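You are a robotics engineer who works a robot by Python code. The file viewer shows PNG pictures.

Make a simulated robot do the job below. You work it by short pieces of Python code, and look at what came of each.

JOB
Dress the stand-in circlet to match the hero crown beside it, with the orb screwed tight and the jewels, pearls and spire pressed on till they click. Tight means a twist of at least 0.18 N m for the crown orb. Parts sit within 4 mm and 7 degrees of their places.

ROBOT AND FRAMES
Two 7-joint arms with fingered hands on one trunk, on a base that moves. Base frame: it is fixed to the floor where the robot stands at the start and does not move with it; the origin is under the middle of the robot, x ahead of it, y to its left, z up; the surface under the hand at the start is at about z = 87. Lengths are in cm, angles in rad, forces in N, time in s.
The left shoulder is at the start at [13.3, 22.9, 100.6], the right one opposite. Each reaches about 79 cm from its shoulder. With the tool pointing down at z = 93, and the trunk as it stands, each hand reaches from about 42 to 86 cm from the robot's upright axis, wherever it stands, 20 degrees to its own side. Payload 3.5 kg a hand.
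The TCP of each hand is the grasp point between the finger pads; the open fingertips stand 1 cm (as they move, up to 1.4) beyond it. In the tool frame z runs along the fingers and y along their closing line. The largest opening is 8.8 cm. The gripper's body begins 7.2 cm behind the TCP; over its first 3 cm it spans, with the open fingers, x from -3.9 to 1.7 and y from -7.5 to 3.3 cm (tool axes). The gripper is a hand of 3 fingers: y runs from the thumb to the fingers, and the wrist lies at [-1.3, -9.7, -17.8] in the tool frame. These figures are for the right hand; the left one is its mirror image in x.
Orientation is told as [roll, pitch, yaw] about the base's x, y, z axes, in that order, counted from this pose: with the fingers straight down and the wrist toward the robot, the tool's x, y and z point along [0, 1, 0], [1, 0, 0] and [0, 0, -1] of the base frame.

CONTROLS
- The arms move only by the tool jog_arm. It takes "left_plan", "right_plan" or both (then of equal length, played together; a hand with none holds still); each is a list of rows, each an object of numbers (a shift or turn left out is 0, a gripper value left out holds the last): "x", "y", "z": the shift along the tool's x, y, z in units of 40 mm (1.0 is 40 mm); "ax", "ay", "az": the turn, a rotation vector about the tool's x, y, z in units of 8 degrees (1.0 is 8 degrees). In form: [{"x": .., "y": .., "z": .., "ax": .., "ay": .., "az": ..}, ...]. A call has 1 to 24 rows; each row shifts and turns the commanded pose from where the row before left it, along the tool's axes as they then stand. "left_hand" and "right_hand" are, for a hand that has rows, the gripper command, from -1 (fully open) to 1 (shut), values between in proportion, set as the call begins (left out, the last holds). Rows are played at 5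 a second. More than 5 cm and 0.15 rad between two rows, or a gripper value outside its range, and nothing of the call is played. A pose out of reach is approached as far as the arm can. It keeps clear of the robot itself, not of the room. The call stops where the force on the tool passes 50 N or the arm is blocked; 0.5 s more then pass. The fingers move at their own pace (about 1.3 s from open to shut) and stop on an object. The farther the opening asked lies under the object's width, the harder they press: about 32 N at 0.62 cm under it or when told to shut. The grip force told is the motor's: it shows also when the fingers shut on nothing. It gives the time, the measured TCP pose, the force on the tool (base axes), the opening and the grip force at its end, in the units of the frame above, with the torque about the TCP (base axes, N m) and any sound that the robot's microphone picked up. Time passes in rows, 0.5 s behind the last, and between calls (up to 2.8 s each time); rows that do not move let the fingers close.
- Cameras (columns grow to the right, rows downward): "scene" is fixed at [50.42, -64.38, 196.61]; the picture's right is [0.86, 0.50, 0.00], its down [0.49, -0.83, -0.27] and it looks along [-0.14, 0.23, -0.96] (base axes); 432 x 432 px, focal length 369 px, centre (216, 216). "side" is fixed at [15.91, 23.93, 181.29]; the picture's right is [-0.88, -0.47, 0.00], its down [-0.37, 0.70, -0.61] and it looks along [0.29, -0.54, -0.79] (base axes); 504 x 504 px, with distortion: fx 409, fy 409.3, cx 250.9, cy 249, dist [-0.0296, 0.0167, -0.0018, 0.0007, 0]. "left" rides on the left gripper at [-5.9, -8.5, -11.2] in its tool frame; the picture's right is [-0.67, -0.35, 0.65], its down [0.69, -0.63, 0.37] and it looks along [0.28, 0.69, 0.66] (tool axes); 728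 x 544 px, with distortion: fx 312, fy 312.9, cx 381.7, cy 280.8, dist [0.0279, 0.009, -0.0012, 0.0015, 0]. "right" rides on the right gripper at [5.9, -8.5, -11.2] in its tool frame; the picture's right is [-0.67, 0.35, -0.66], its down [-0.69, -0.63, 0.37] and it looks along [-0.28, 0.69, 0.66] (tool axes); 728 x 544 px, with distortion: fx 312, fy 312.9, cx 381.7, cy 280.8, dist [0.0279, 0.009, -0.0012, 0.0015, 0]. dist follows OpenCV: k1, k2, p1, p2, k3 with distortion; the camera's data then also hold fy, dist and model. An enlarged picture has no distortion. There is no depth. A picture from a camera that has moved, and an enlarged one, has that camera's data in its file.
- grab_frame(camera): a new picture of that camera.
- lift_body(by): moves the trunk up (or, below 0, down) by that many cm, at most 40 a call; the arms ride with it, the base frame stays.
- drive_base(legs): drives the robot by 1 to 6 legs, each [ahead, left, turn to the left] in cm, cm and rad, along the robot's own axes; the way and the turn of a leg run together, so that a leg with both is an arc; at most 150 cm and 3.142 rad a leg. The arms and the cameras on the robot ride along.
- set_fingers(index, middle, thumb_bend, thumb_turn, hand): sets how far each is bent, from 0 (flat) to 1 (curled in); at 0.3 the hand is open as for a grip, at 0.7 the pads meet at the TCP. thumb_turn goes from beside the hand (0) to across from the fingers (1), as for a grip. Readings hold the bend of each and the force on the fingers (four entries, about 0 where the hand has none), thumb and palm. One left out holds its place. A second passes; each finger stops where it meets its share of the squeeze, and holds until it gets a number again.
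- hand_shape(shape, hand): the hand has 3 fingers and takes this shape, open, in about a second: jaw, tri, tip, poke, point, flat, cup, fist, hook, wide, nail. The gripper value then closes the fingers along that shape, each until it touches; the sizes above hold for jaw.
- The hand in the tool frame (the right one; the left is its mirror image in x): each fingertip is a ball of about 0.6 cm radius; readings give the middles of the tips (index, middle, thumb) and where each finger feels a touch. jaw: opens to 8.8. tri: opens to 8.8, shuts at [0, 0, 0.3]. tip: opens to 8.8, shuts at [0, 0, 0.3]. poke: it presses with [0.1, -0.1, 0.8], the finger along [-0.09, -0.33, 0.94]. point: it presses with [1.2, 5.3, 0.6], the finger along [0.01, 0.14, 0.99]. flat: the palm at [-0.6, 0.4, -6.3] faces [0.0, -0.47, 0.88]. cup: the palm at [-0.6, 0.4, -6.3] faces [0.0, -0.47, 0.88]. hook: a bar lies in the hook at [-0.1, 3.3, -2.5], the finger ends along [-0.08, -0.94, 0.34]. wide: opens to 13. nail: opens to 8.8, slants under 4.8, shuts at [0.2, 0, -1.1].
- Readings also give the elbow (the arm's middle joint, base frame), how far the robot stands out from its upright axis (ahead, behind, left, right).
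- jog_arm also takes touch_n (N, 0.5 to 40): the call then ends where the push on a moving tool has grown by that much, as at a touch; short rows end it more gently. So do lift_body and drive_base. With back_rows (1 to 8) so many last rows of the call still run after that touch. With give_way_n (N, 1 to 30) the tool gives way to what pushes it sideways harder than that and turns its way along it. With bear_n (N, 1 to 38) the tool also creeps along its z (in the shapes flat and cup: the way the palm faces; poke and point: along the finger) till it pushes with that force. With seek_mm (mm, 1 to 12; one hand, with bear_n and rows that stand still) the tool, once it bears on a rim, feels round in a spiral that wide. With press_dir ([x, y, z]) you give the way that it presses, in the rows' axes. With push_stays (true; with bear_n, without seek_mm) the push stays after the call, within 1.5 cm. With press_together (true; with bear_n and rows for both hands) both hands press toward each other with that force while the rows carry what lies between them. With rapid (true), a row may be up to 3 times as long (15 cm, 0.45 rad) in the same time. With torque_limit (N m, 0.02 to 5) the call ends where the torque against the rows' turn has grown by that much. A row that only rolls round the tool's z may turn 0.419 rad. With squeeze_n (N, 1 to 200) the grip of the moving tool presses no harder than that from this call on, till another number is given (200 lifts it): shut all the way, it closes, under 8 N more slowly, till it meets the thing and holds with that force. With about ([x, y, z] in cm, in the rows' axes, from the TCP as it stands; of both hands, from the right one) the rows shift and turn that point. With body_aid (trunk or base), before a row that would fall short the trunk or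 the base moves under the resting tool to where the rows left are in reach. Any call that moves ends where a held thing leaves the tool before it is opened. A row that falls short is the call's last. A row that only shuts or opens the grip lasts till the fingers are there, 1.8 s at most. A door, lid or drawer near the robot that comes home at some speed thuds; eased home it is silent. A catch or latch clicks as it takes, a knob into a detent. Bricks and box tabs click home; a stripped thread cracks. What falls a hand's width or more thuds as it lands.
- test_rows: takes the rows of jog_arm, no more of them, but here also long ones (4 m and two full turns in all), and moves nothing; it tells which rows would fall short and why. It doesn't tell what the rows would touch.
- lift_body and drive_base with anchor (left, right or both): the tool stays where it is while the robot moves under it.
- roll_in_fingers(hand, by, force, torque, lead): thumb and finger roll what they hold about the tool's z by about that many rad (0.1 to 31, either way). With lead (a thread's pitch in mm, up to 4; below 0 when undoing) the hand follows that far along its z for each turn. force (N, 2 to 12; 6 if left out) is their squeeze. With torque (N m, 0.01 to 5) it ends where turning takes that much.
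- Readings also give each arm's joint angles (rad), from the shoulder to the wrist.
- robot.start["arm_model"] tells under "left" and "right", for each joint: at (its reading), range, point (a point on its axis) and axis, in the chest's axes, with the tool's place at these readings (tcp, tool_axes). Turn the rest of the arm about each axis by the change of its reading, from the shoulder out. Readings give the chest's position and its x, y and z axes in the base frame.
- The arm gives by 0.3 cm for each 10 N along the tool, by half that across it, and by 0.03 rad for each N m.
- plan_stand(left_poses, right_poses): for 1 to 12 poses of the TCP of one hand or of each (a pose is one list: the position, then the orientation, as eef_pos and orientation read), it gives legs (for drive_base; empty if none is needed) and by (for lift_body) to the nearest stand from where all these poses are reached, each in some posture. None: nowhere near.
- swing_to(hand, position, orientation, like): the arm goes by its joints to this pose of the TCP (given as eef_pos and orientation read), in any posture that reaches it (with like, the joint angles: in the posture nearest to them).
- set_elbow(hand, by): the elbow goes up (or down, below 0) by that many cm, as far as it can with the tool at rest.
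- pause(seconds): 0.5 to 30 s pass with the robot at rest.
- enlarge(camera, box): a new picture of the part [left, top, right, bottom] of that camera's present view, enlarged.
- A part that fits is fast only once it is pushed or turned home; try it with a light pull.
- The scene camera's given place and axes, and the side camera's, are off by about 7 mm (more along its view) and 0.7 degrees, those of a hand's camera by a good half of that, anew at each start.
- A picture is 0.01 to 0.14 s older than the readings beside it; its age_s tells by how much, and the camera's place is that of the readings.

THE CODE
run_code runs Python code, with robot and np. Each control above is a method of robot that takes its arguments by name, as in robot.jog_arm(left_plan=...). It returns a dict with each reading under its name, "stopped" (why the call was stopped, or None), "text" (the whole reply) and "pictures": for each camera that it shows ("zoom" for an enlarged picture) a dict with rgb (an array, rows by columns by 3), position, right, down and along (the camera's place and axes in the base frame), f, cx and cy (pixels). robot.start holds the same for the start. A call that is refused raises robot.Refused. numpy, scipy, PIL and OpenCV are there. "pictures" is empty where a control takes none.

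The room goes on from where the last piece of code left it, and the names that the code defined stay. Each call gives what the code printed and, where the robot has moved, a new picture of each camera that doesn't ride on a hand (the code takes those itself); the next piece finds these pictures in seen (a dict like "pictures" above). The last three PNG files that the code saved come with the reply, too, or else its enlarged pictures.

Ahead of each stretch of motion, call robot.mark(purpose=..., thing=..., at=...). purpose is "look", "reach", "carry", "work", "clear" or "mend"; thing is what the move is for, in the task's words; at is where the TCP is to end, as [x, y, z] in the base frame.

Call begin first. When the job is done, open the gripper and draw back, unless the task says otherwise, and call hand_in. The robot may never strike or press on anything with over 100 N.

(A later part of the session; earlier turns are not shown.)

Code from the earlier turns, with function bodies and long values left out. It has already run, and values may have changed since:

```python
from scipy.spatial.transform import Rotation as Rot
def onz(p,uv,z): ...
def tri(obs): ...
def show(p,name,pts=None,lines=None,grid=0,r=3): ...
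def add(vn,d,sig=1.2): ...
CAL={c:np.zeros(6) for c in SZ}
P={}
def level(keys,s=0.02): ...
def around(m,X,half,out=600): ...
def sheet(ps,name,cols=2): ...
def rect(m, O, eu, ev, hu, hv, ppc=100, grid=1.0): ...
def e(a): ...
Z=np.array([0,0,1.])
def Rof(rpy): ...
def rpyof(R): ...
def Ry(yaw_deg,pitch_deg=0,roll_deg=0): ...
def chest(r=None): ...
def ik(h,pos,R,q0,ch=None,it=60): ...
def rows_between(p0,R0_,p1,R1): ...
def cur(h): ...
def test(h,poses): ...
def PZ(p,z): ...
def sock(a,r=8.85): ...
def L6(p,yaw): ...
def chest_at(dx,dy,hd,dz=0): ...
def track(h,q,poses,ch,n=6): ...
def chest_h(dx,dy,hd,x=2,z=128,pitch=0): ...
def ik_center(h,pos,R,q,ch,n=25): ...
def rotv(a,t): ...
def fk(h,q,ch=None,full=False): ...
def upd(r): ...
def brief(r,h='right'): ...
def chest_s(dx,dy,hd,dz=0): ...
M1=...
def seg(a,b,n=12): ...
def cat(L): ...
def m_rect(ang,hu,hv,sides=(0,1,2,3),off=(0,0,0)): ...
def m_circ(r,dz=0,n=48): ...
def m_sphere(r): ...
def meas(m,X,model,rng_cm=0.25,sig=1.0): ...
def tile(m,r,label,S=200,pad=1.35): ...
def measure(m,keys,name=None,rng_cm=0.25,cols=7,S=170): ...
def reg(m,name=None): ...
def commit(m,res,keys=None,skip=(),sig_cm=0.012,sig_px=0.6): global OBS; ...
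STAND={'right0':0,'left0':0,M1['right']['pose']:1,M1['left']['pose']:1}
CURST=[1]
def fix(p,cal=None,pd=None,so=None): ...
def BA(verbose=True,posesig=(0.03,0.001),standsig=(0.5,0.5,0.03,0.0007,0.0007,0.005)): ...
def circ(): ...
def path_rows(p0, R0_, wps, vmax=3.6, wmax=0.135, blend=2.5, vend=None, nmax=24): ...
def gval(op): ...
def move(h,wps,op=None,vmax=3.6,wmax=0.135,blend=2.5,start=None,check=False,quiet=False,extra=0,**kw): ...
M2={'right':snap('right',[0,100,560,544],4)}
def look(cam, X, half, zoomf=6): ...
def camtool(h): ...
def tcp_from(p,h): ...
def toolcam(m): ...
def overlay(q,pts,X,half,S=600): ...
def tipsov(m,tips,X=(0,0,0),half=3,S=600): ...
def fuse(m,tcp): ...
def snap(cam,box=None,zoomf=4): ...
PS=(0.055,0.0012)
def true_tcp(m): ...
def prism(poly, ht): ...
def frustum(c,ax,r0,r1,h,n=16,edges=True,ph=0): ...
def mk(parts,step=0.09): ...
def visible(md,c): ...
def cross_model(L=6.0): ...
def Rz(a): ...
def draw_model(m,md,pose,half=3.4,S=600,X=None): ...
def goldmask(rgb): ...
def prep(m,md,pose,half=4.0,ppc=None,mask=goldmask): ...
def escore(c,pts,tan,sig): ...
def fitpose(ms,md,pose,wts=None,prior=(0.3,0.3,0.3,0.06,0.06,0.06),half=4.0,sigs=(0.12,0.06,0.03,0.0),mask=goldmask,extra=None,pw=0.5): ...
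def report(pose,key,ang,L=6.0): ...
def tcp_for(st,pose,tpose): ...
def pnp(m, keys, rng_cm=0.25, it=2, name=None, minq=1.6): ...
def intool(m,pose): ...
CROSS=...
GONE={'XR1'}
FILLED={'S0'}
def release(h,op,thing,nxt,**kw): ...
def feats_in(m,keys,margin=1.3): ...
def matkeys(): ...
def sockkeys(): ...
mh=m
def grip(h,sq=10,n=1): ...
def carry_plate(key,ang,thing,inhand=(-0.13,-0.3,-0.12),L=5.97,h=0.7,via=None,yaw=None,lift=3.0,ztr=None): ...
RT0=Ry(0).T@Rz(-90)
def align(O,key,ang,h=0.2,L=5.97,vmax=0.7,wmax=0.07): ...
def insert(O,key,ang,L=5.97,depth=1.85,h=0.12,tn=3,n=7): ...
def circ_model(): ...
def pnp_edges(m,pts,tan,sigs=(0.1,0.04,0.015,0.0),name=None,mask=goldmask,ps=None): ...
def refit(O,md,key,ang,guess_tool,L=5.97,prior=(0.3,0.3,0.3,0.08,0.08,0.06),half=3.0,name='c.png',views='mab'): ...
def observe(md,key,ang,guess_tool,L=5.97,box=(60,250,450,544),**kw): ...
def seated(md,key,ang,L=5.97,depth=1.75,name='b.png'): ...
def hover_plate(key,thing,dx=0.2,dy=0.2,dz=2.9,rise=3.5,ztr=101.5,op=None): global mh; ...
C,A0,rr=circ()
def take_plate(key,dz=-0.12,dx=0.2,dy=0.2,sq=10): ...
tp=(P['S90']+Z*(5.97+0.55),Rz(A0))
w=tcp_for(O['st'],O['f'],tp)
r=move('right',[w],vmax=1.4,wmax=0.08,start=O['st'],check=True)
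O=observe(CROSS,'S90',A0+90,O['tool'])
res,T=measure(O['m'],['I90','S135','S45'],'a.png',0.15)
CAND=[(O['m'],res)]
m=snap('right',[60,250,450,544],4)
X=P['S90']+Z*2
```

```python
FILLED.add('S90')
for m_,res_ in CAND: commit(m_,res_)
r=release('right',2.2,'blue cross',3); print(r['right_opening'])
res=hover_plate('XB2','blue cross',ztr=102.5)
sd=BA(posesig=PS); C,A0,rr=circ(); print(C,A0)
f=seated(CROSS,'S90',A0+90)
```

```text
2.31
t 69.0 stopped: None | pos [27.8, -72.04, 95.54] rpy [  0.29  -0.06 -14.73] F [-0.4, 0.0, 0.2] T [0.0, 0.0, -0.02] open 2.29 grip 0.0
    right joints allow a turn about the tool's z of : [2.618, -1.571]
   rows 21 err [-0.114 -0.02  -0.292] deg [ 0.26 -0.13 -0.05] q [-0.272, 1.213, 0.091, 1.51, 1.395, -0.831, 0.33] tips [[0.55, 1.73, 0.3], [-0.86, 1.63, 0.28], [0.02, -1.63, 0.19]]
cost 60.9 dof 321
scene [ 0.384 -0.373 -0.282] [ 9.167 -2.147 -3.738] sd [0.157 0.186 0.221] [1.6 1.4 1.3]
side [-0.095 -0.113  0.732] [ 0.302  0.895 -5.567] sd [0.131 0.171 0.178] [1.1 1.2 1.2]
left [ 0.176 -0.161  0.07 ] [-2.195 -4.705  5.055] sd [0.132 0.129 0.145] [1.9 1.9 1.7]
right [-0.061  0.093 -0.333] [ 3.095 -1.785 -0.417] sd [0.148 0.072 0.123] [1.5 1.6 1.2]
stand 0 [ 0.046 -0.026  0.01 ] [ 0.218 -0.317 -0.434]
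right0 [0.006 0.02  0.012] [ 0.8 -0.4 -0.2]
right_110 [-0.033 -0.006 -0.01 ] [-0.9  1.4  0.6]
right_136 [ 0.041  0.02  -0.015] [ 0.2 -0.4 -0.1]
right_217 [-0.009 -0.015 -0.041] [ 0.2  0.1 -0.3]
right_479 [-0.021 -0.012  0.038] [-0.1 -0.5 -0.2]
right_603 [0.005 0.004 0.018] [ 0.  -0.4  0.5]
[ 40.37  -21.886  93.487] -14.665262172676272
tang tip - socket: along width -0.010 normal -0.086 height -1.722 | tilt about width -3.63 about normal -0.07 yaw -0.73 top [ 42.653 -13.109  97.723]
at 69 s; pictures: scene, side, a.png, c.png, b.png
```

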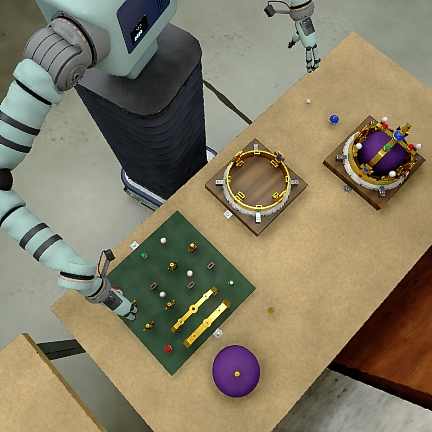

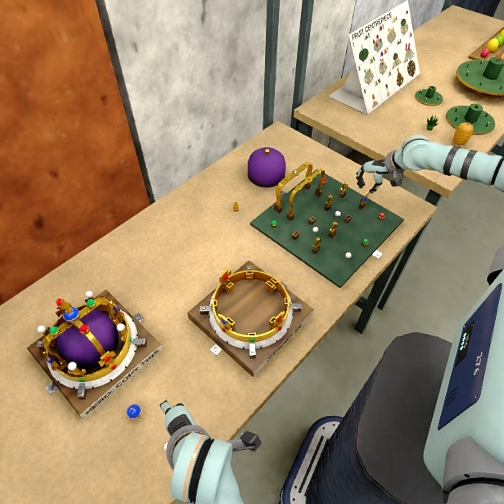

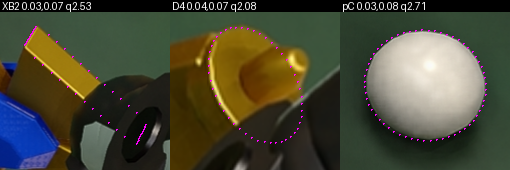

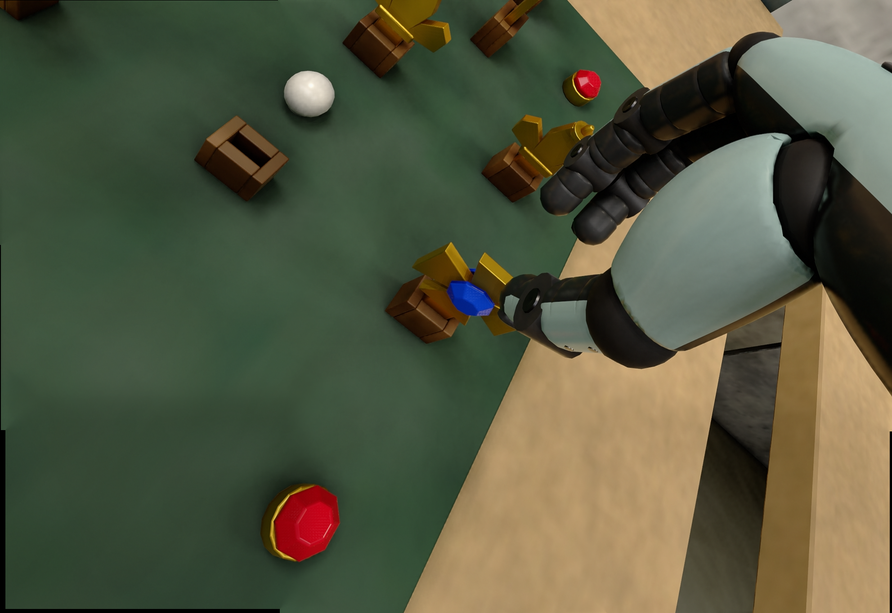

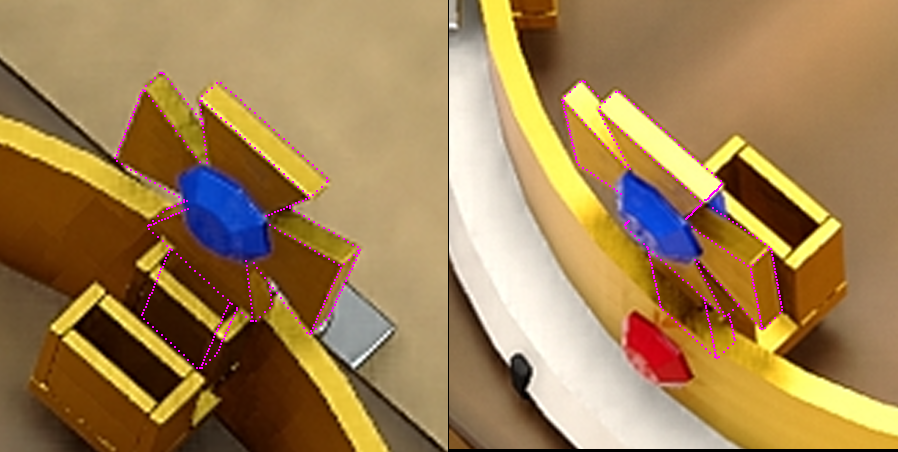

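```python
def model_pts(md,pose,m):
    q=fix(m); p,R=pose; v=visible(md,R.T@(q['position']-p)); return md['pts'][v]@R.T+p,md['tan'][v]@R.T
pnp(mh,['XB2','D4','pC'],0.3)
def descend_plate(key,md,dz=-0.03,dx=0.17,dy=0.15):
    st=true_tcp(mh); Rg=Ry(A0); g=P[key]+Rg[:,0]*dx+Rg[:,1]*dy+Z*dz
    r=move('right',[(g+Z*1.7,Rg),(g,Rg)],vmax=1.3,start=st,touch_n=6)
    assert not r['stopped']
    m=look('right',P[key]-Z*2,3.0,5); STAND.setdefault(m['pose'],CURST[0]); pnp_edges(m,*model_pts(md,(P[key],Rz(A0-90)),m),name='a.png')
    st=true_tcp(m); print('part top in tool',st[1].T@(P[key]-st[0]),'wanted',(-dx,-dy,dz)); return st,g
st,g=descend_plate('XB2',CROSS)
```

```text
pnp [0.046 0.044 0.005] [ 0.5 -0.5  0. ] {'XB2': [-0.0, -0.0], 'D4': [-0.0, 0.0], 'pC': [0.0, -0.01]}
t 70.6 stopped: None | pos [27.77, -72.09, 92.82] rpy [  0.29  -0.06 -14.73] F [1.2, -0.8, -1.1] T [-0.01, 0.0, 0.01] open 2.29 grip 0.0
    right joints allow a turn about the tool's z of : [2.618, -1.396]
   rows 4 err [-0.112  0.063 -0.04 ] deg [ 0.26 -0.13 -0.06] q [-0.229, 1.157, 0.044, 1.445, 1.365, -0.792, 0.271] tips [[0.55, 1.73, 0.3], [-0.86, 1.63, 0.28], [0.02, -1.63, 0.19]]
pnp [0.009 0.079 0.077] [0.  0.3 0.4] n 408 score 107
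part top in tool [-0.235 -0.104  0.074] wanted (-0.17, -0.15, -0.03)
at 71 s; pictures: scene, side, a.png
```

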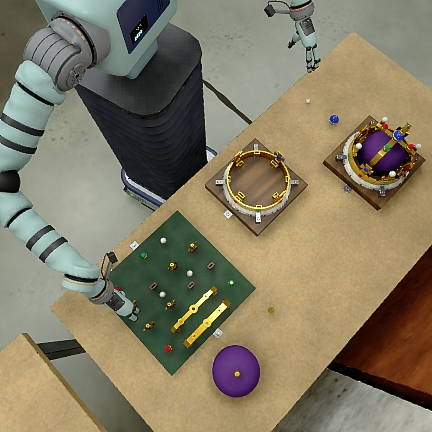

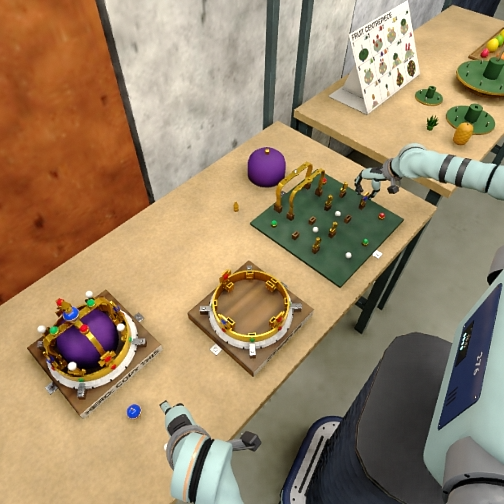

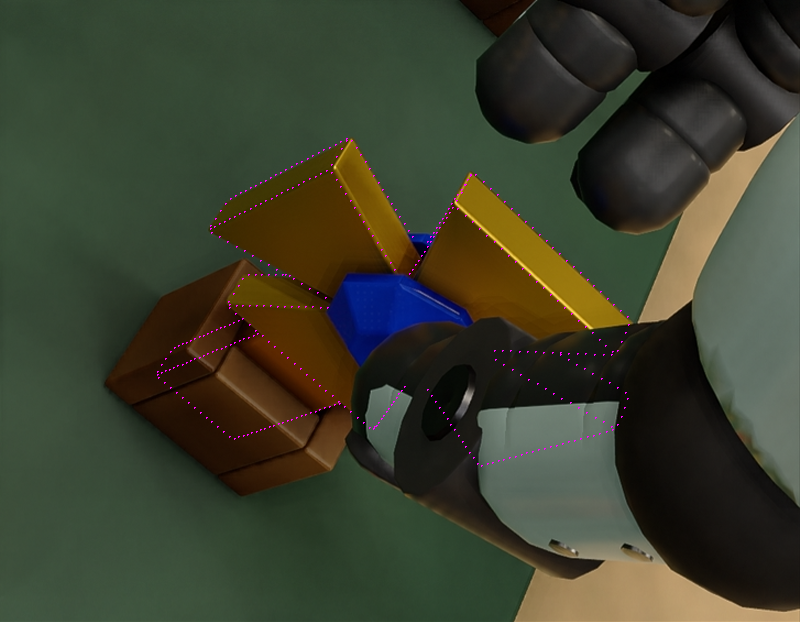

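```python
def grip(h,sq=10,shift=(0,0,0)):
    r=upd(robot.jog_arm(**{h+'_plan':[dict(x=float(shift[0]/4),y=float(shift[1]/4),z=float(shift[2]/4)),{'x':0.0}] if np.any(shift) else [{'x':0.0}],h+'_hand':1},squeeze_n=sq))
    if r[h+'_gripper_force']<0.5*min(sq,20) and not r['stopped']:
        r=upd(robot.jog_arm(**{h+'_plan':[{'x':0.0}]*3}))
    print('grip: F',r.get(h+'_mean force'),r[h+'_ft_force'],'open',r[h+'_opening'],'grip',r[h+'_gripper_force'],'ff',r[h+'_finger forces'],'touch',r.get(h+'_touch'),'tips',r[h+'_fingertips'],r['stopped']); return r
r=grip('right',10,(0,0,0.1)); GONE.add('XB2')
assert r['right_gripper_force']>5 and len(r['right_touch'])>=2
tg=carry_plate('S270',A0+90,'blue cross',inhand=(-0.23,-0.15,0.0),ztr=102.5)
O=observe(CROSS,'S270',A0+90,(np.array([-0.23,-0.15,0.0]),RT0))
```

```text
grip: F [0.14, -0.25, 0.05] [-1.1, 0.2, 0.7] open 0.0 grip 10.6 ff [7.7, 2.0, 0.0, 0.0, 9.7, 0.0] touch [[0.38, -0.04, 0.39], [-0.84, 0.02, 0.31], [0.04, -0.49, 0.1]] tips [[0.45, 0.34, 0.38], [-1.02, 0.43, 0.26], [-0.06, -0.91, 0.19]] None
t 77.0 stopped: None | pos [37.96, -29.83, 99.77] rpy [-0.11  0.52 75.11] F [-0.6, 0.1, 0.4] T [0.01, -0.03, 0.0] open 0.0 grip 9.4
    right_touch : [[0.43, -0.07, 0.32], [-0.95, 0.11, 0.2], [-0.07, -0.39, 0.24]]
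    right joints allow a turn about the tool's z of : [2.618, -3.84]
   rows 21 err [-0.001  0.357 -0.387] deg [-0.53  0.02 -0.22] q [0.607, 0.838, -0.583, 1.676, 1.841, -1.436, -0.312] tips [[0.49, 0.18, 0.37], [-0.95, 0.59, 0.2], [0.03, -0.8, 0.22]]
[[0.43, -0.07, 0.32], [-0.95, 0.11, 0.2], [-0.07, -0.39, 0.24]] [7.3, 3.0, 0.1, 0.0, 10.2, 0.0]
pnp [ 0.106 -0.151  0.14 ] [-0.7  0.6  0.7] n 892 score 440
tang tip - socket: along width 0.118 normal 0.137 height 0.586 | tilt about width -0.80 about normal -2.77 yaw 6.21 top [ 38.029 -30.148 100.035]
in tool (array([-0.074, -0.148, -0.109]), array([ 0.424, -2.947, -6.182]))
at 77 s; pictures: scene, side, a.png, c.png
```

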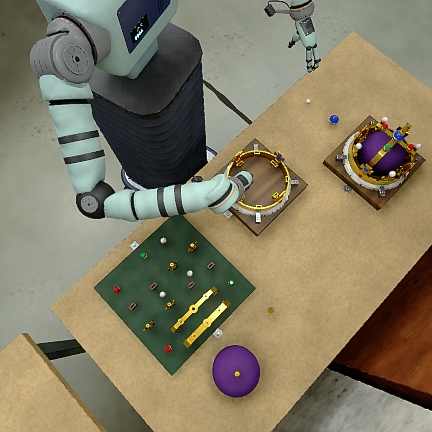

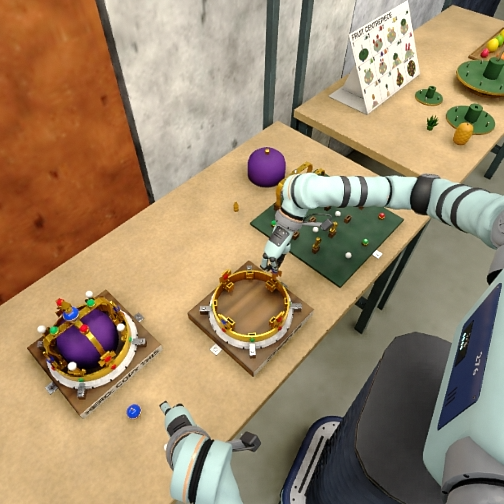

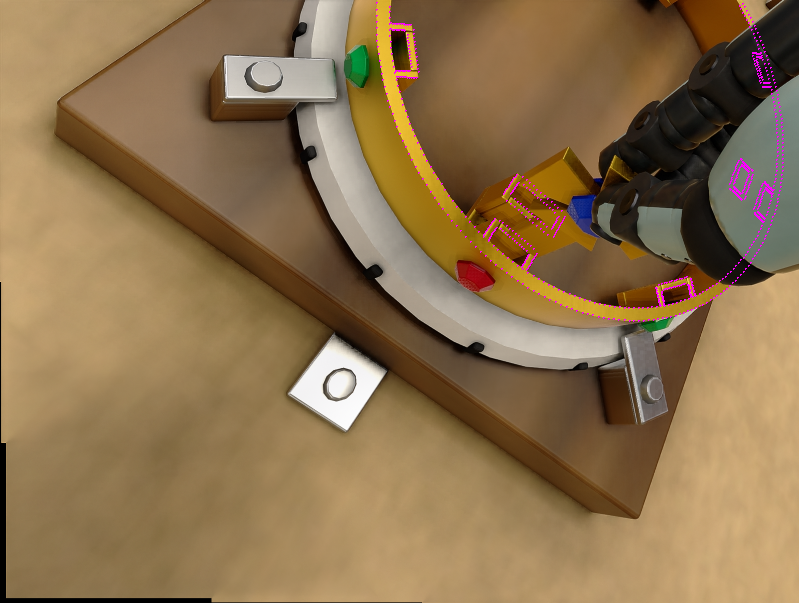

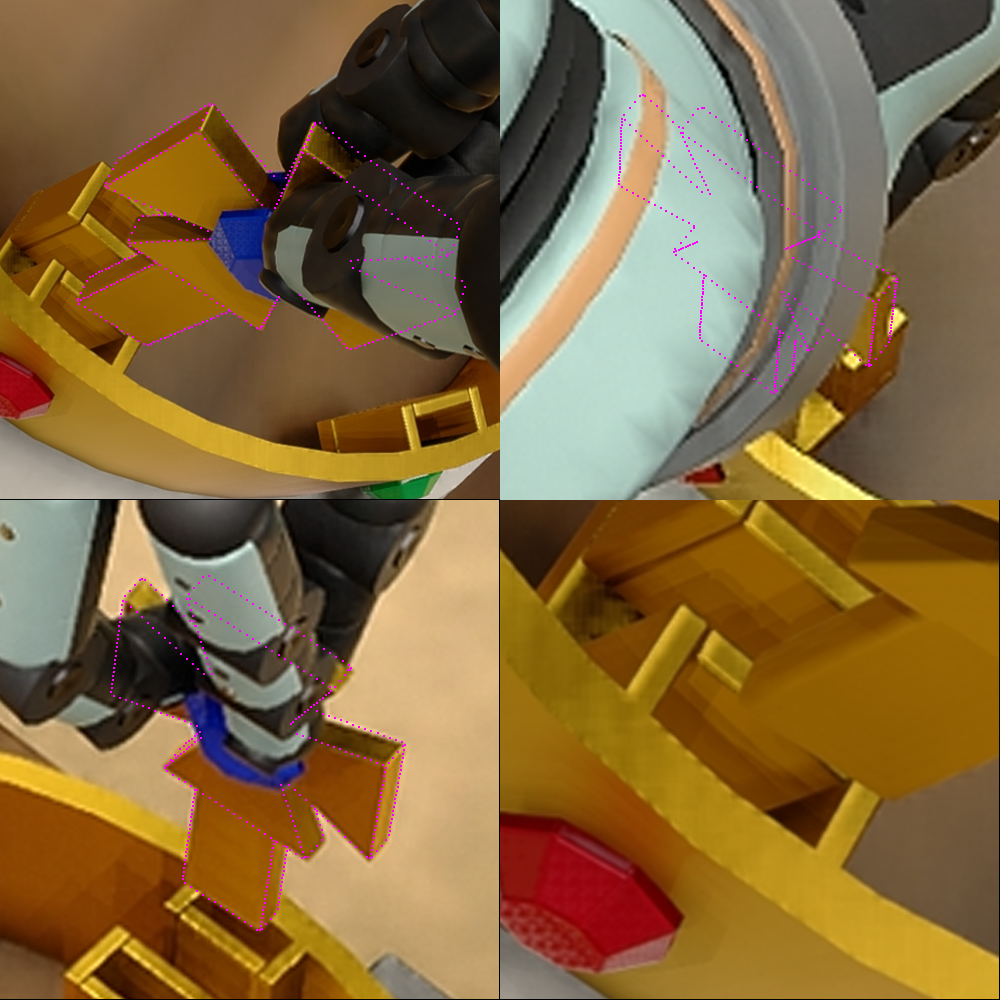

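```python
def offs(O,key,ang,L=5.97):
    p,R=O['f']; Rt=Rz(ang-90); d=Rt.T@(p+R@np.array([0,0,-L])-P[key]); w=np.degrees(Rot.from_matrix(R@Rt.T).as_rotvec()); return d,w
res,T=measure(O['m'],['S225','S315'],None,0.15); CAND=[(O['m'],res)]
align(O,'S270',A0+90,h=0.3)
O=observe(CROSS,'S270',A0+90,O['tool'])
d,w=offs(O,'S270',A0+90)
if np.abs(d[:2]).max()<0.16 and np.abs(w).max()<2.5:
    insert(O,'S270',A0+90,h=min(0.15,d[2]),depth=1.78); f=seated(CROSS,'S270',A0+90)
```

```text
t 77.7 stopped: None | pos [38.13, -30.24, 99.54] rpy [ 2.75 -0.06 68.98] F [-0.7, 0.4, 0.6] T [-0.02, 0.0, 0.01] open 0.0 grip 10.0
    right_touch : [[0.44, -0.09, 0.29], [-0.92, 0.11, 0.25], [0.0, -0.35, 0.29]]
    right joints allow a turn about the tool's z of : [2.094, -3.84]
   rows 2 err [ 0.006 -0.017 -0.112] deg [-0.27 -0.13 -0.16] q [0.592, 0.846, -0.576, 1.674, 1.82, -1.398, -0.225] tips [[0.49, 0.18, 0.37], [-0.95, 0.59, 0.2], [0.03, -0.8, 0.22]]
[7.4, 3.0, 0.0, 0.1, 10.1, 0.0]
pnp [ 0.035 -0.075  0.101] [-0.9  1.   1.6] n 873 score 366
tang tip - socket: along width 0.060 normal -0.151 height 0.307 | tilt about width -0.31 about normal -0.52 yaw -0.24 top [ 38.121 -30.506  99.763]
in tool (array([-0.066, -0.143, -0.11 ]), array([ 0.582, -3.259, -6.011]))
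t 80.3 stopped: None | pos [38.33, -30.19, 97.52] rpy [ 3.27 -0.4  68.98] F [0.3, 0.2, 1.1] T [-0.01, 0.01, 0.03] open 0.0 grip 9.7
    right_touch : [[0.37, -0.08, 0.39], [-0.85, 0.11, 0.18], [-0.04, -0.44, 0.31]]
    right joints allow a turn about the tool's z of : [2.618, -3.84]
[7.6, 2.9, 0.0, 0.1, 10.4, 0.0] went down 2.0200000000000102 of 2.084897896397564
tang tip - socket: along width -0.393 normal 0.470 height -0.777 | tilt about width 0.42 about normal 2.28 yaw -1.21 top [ 38.101 -29.94   98.675]
at 80 s; pictures: scene, side, a.png, c.png, b.png
```

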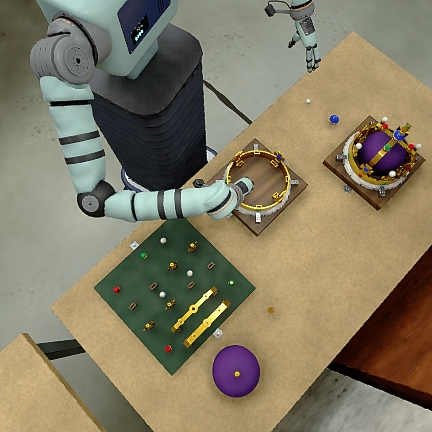

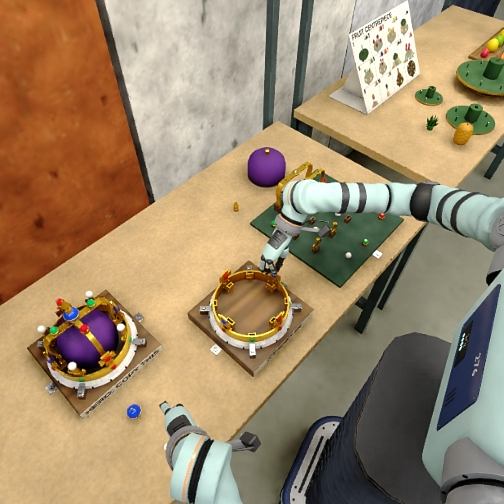

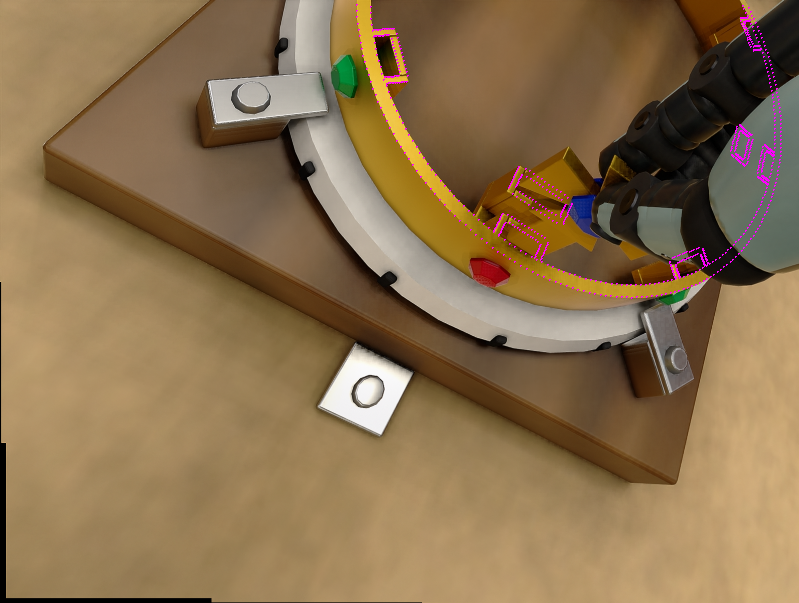

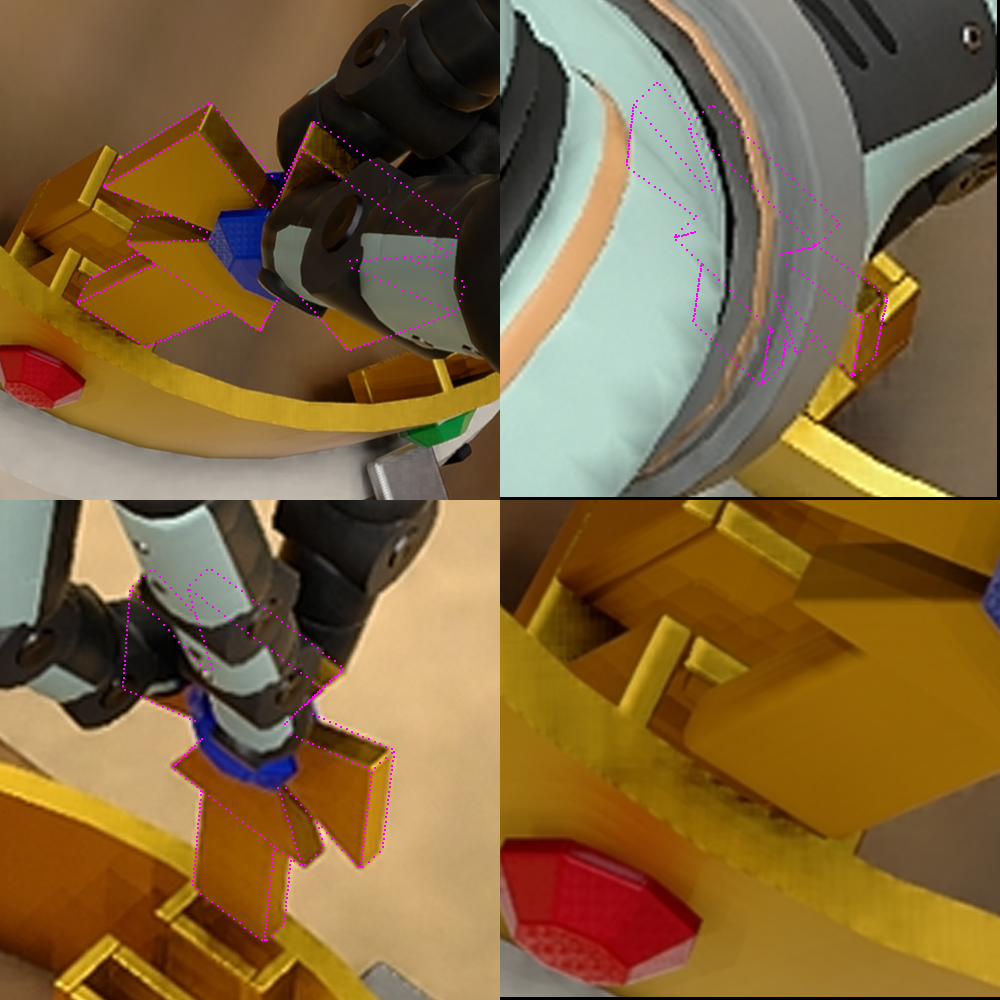

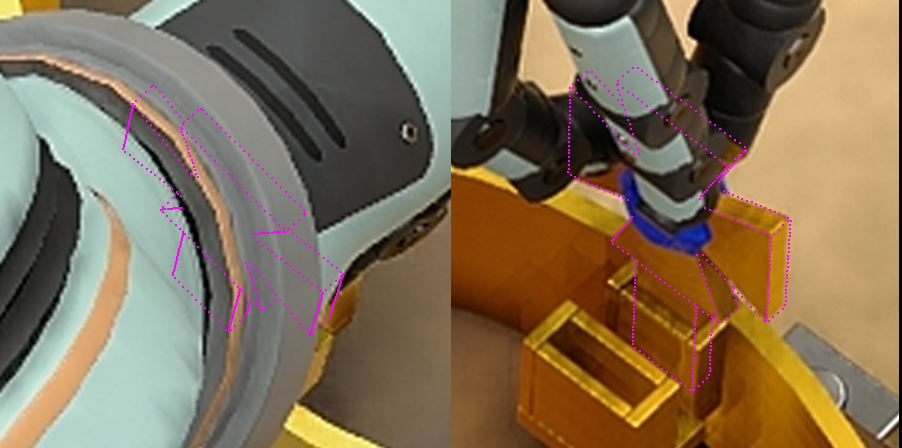

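```python
FILLED.add('S270')
for m_,res_ in CAND: commit(m_,res_)
LF=5.68
def fleur_model():
    ps=[prism([(-.3,-.2),(.3,-.2),(.78,-1.19),(.5,-2.9),(-.5,-2.9),(-.78,-1.19)],0.195)]
    for s in(-1,1): ps.append(prism([(s*1.38,-1.31),(s*1.87,-1.81),(s*1.78,-2.67),(s*0.4,-3.0),(s*0.4,-2.35)],0.195))
    ps.append(prism([(-.87,-2.85),(.87,-2.85),(.87,-3.33),(-.87,-3.33)],0.26))
    ps.append(prism([(-.585,-3.33),(.585,-3.33),(.585,-LF),(-.585,-LF)],0.185))
    ps.append(frustum((0,0,-0.2),(0,0,1),0.495,0.495,0.2,24))
    ps.append(frustum((0,0,0),(0,0,1),0.17,0.17,0.5,12,False))
    return mk(ps)
FLEUR=fleur_model()
r=release('right',2.2,'blue cross',3); print(r['right_opening'])
res=hover_plate('D1','fleur',ztr=101,dz=2.7,rise=3.0)
f=seated(CROSS,'S270',A0+90)
sheet([draw_model(v,FLEUR,(P[k],Rz(A0-90)),3.2,550) for v,k in((mh,'D1'),(M1['right'],'D1'),(M2['right'],'D3'),(M1['side'],'D1'))],'c.png')
```

```text
2.37
t 85.4 stopped: None | pos [33.93, -48.88, 95.5] rpy [  0.06   0.23 -14.5 ] F [0.6, 0.2, -0.4] T [0.01, 0.03, 0.02] open 2.31 grip 0.0
    right joints allow a turn about the tool's z of : [2.793, -4.887]
   rows 16 err [-0.082  0.068  0.2  ] deg [0.11 0.21 0.17] q [0.08, 1.052, -0.333, 1.991, 0.881, -1.337, 1.286] tips [[0.46, 1.69, 0.35], [-0.93, 1.68, 0.34], [-0.03, -1.78, 0.16]]
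tang tip - socket: along width 0.008 normal -0.006 height -1.724 | tilt about width -0.08 about normal -0.21 yaw -0.01 top [ 38.132 -30.385  97.733]
at 85 s; pictures: scene, side, a.png, b.png, c.png
```

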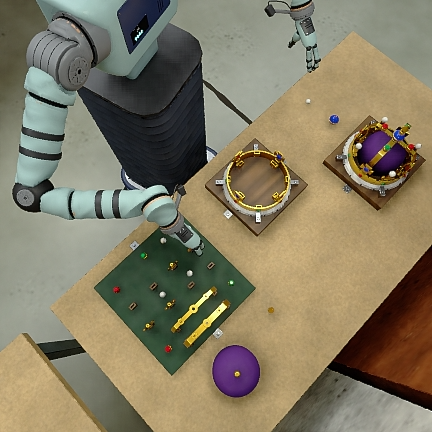

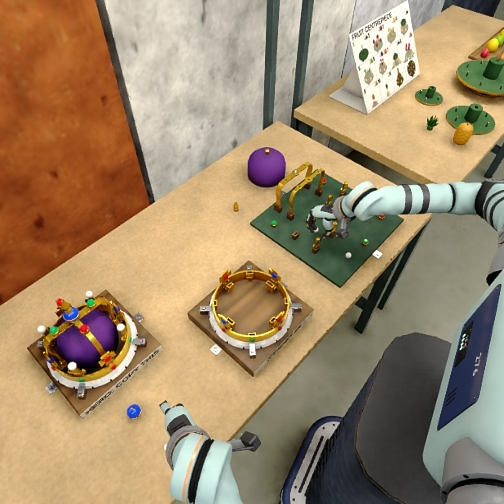

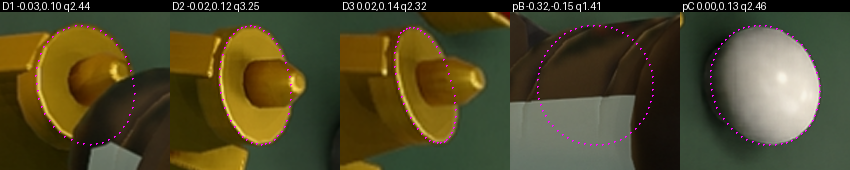

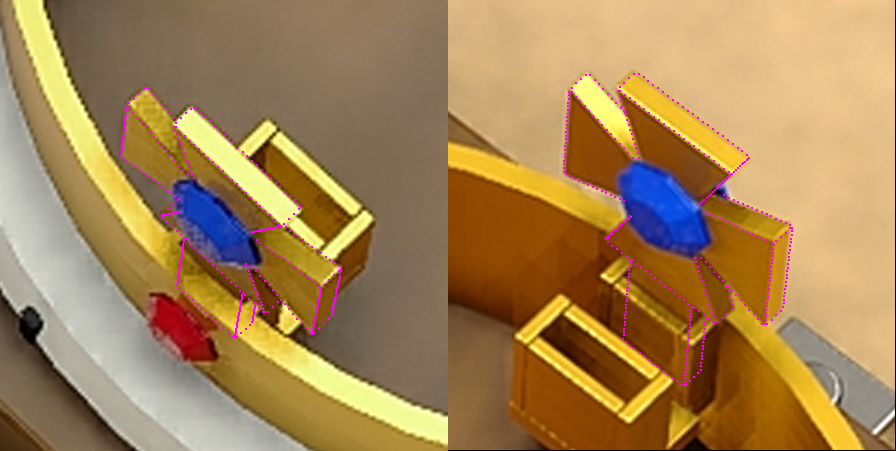

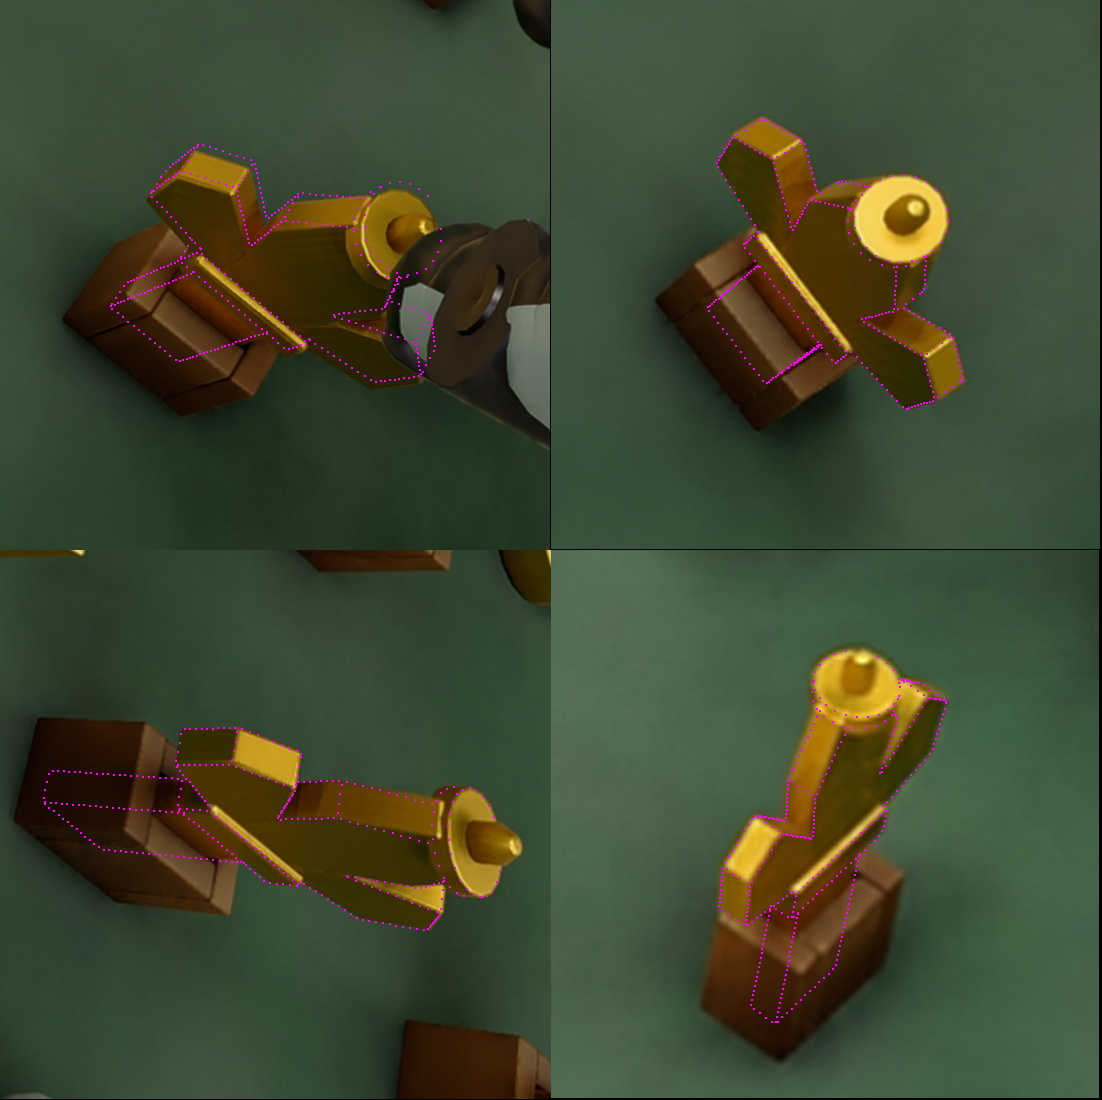

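```python
commit(mh,res,skip=['pB']); sd=BA(posesig=PS,verbose=False); C,A0,rr=circ(); print(C,A0,CAL['right'])
def take_fleur(key):
    st=true_tcp(mh); Rg=Ry(A0); g=P[key]+Rg[:,0]*0.2+Rg[:,1]*0.15-Z*2.0
    r=move('right',[(g+Z*3.4,Rg),(g,Rg)],vmax=1.6,blend=1.0,start=st,touch_n=5)
    assert not r['stopped']
    r=grip('right',10); GONE.add(key)
    assert r['right_gripper_force']>5 and len(r['right_touch'])>=2
INF=np.array([-0.2,-0.2,-2.0])
take_fleur('D1')
tg=carry_plate('S45',A0+45,'fleur',inhand=INF,L=LF,ztr=103)
O=observe(FLEUR,'S45',A0+45,(INF,RT0),L=LF)
```

```text
[ 40.323 -21.89   93.501] -14.70502425123488 [-0.04   0.109 -0.372  0.002 -0.002 -0.   ]
t 87.7 stopped: None | pos [34.02, -48.88, 90.23] rpy [ -0.23   0.11 -14.5 ] F [-0.2, 0.0, 0.4] T [-0.03, 0.02, -0.02] open 2.31 grip 0.1
    right joints allow a turn about the tool's z of : [2.618, -0.698]
   rows 5 err [ 0.125  0.059 -0.385] deg [-0.19  0.17  0.21] q [0.07, 0.962, -0.394, 1.869, 0.733, -1.215, 1.23] tips [[0.46, 1.69, 0.35], [-0.93, 1.68, 0.34], [-0.03, -1.78, 0.16]]
grip: F [-0.14, 0.07, 0.27] [-0.4, 0.1, 0.9] open 0.42 grip 9.4 ff [3.0, 2.1, 0.0, 0.0, 6.1, 0.0] touch [[0.49, 0.02, 0.41], [-0.92, 0.08, 0.44], [-0.09, -0.63, 0.39]] tips [[0.48, 0.39, 0.14], [-0.9, 0.31, 0.27], [0.03, -1.0, 0.28]] None
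t 93.6 stopped: None | pos [47.99, -17.07, 97.9] rpy [-0.06 -0.06 30.02] F [-0.4, 0.2, -1.1] T [-0.01, -0.01, -0.01] open 0.32 grip 10.1
    right_touch : [[0.55, -0.02, 0.35], [-0.88, -0.08, 0.28], [0.06, -0.45, 0.32]]
    right joints allow a turn about the tool's z of : [1.92, -1.222]
   rows 20 err [0.001 0.11  0.021] deg [-0.02 -0.08 -0.27] q [0.826, 0.44, -0.756, 1.426, 1.026, -1.3, 0.7] tips [[0.48, 0.3, 0.26], [-0.92, 0.27, 0.36], [0.12, -0.97, 0.2]]
[[0.55, -0.02, 0.35], [-0.88, -0.08, 0.28], [0.06, -0.45, 0.32]] [5.0, 3.0, 0.0, 0.0, 7.7, 0.0]
pnp [-0.061  0.1    0.081] [ 1.3  0.9 -0.7] n 637 score 675
tang tip - socket: along width -0.282 normal -0.260 height 0.891 | tilt about width -2.80 about normal 2.66 yaw -4.50 top [ 47.919 -17.443 100.057]
in tool (array([-0.398, -0.154, -2.086]), array([2.914, 2.468, 4.245]))
at 94 s; pictures: scene, side, a.png, c.png
```

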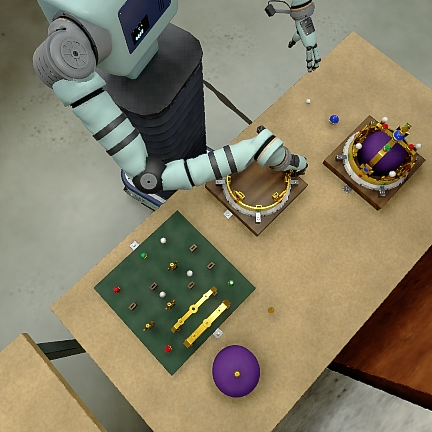

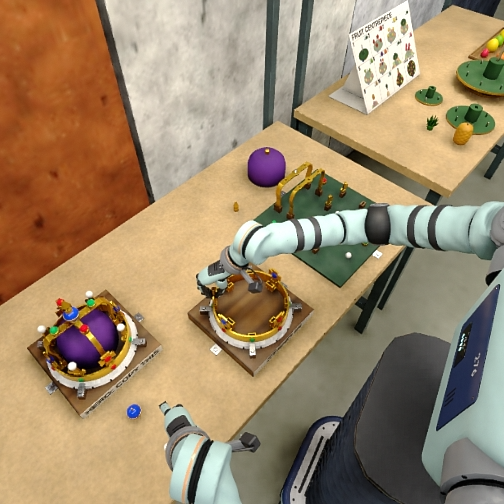

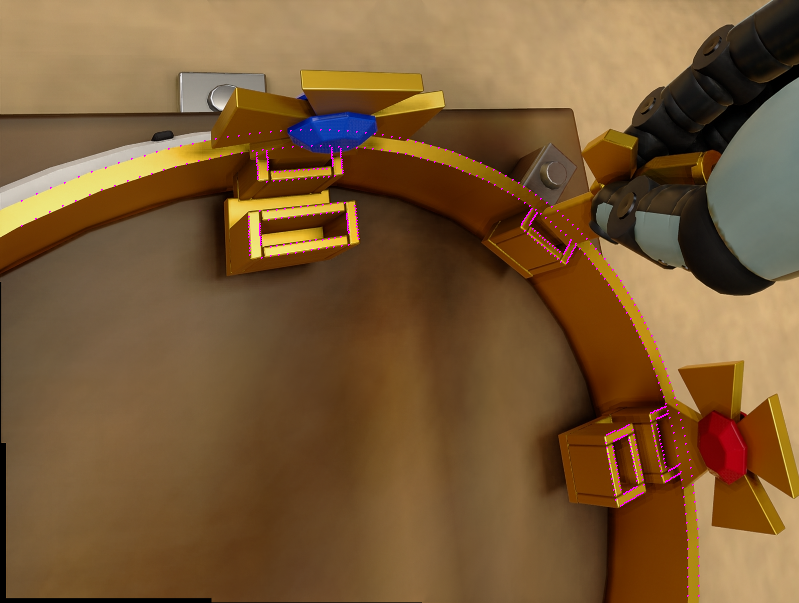

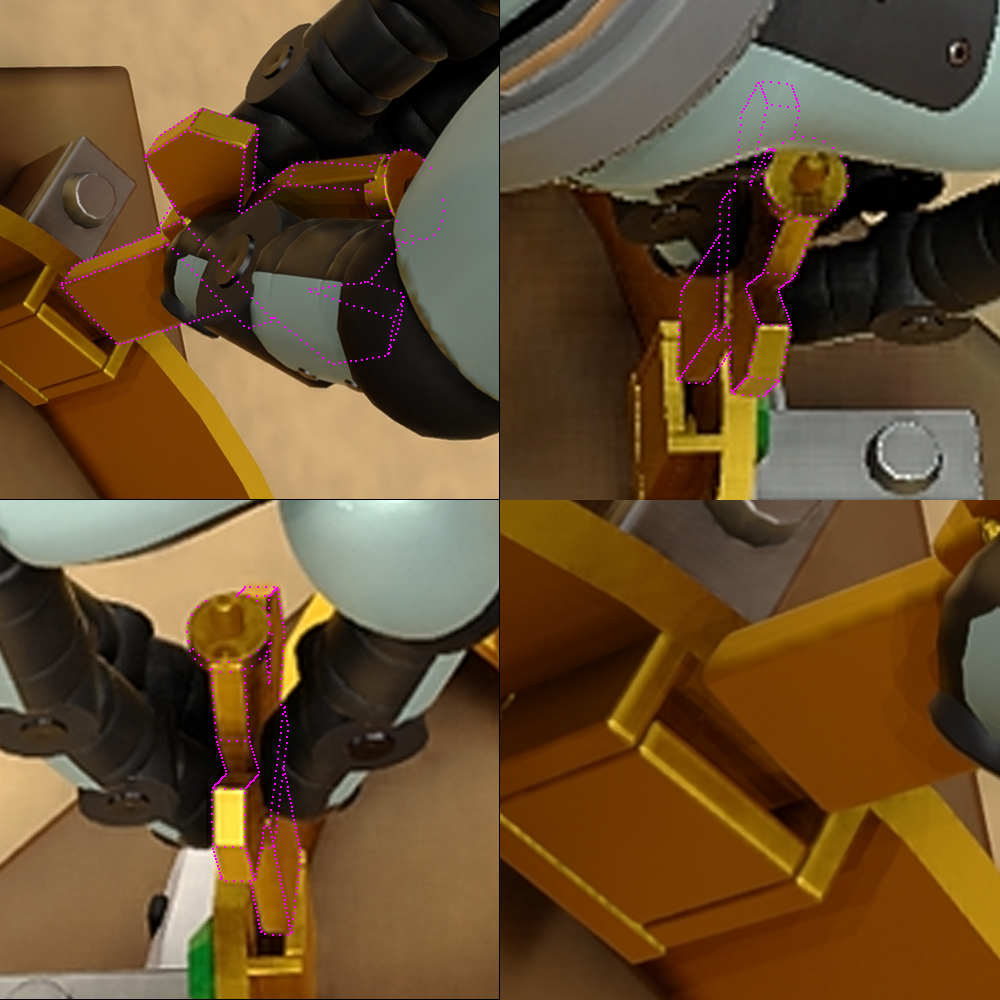

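```python
def finish_plate(O,md,key,ang,L,tol=0.16):
    d,w=offs(O,key,ang,L)
    if not(np.abs(d[:2]).max()<0.12 and np.abs(w).max()<2.0):
        align(O,key,ang,h=0.3,L=L); O=observe(md,key,ang,O['tool'],L=L); d,w=offs(O,key,ang,L)
    if np.abs(d[:2]).max()<tol and np.abs(w).max()<2.5:
        r=insert(O,key,ang,L=L,h=min(0.15,d[2]),depth=1.76)
        O=observe(md,key,ang,O['tool'],L=L,name='b.png')
    return O
res,T=measure(O['m'],['I90','I0'],None,0.15); CAND=[(O['m'],res)]
O=finish_plate(O,FLEUR,'S45',A0+45,LF)
```

```text
t 94.5 stopped: None | pos [48.08, -17.14, 97.33] rpy [-2.41 -2.75 34.95] F [0.0, -0.3, 0.6] T [0.01, -0.01, 0.01] open 0.32 grip 10.0
    right_touch : [[0.53, 0.0, 0.37], [-0.89, -0.13, 0.27], [0.02, -0.48, 0.29]]
    right joints allow a turn about the tool's z of : [2.094, -1.396]
   rows 2 err [ 0.124 -0.082 -0.057] deg [0.1  0.15 0.35] q [0.806, 0.457, -0.77, 1.436, 0.998, -1.204, 0.576] tips [[0.48, 0.3, 0.26], [-0.92, 0.27, 0.36], [0.12, -0.97, 0.2]]
[5.0, 2.9, 0.1, 0.0, 7.6, 0.0]
pnp [-0.013  0.016  0.029] [0.5 0.4 0.6] n 627 score 669
tang tip - socket: along width 0.087 normal 0.025 height 0.336 | tilt about width 0.05 about normal 0.16 yaw 0.22 top [ 47.987 -17.532  99.515]
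in tool (array([-0.401, -0.143, -2.075]), array([2.939, 2.434, 4.373]))
t 96.6 stopped: None | pos [48.1, -17.15, 95.34] rpy [-2.86 -2.81 34.38] F [1.1, 0.3, -1.1] T [0.01, -0.01, -0.01] open 0.23 grip 9.8
    right_touch : [[0.54, 0.02, 0.26], [-0.91, -0.1, 0.28], [0.05, -0.54, 0.21]]
    right joints allow a turn about the tool's z of : [2.094, -1.222]
[5.2, 3.3, 0.1, 0.0, 7.7, 0.1] went down 1.9899999999999949 of 2.096663051908621
pnp [-0.085  0.099  0.134] [0.8 0.4 0.5] n 629 score 616
tang tip - socket: along width 0.079 normal 0.021 height -1.701 | tilt about width 0.45 about normal -0.62 yaw 1.06 top [ 47.905 -17.481  97.477]
in tool (array([-0.396, -0.138, -2.062]), array([2.413, 2.108, 3.05 ]))
at 97 s; pictures: scene, side, c.png, a.png, b.png
```

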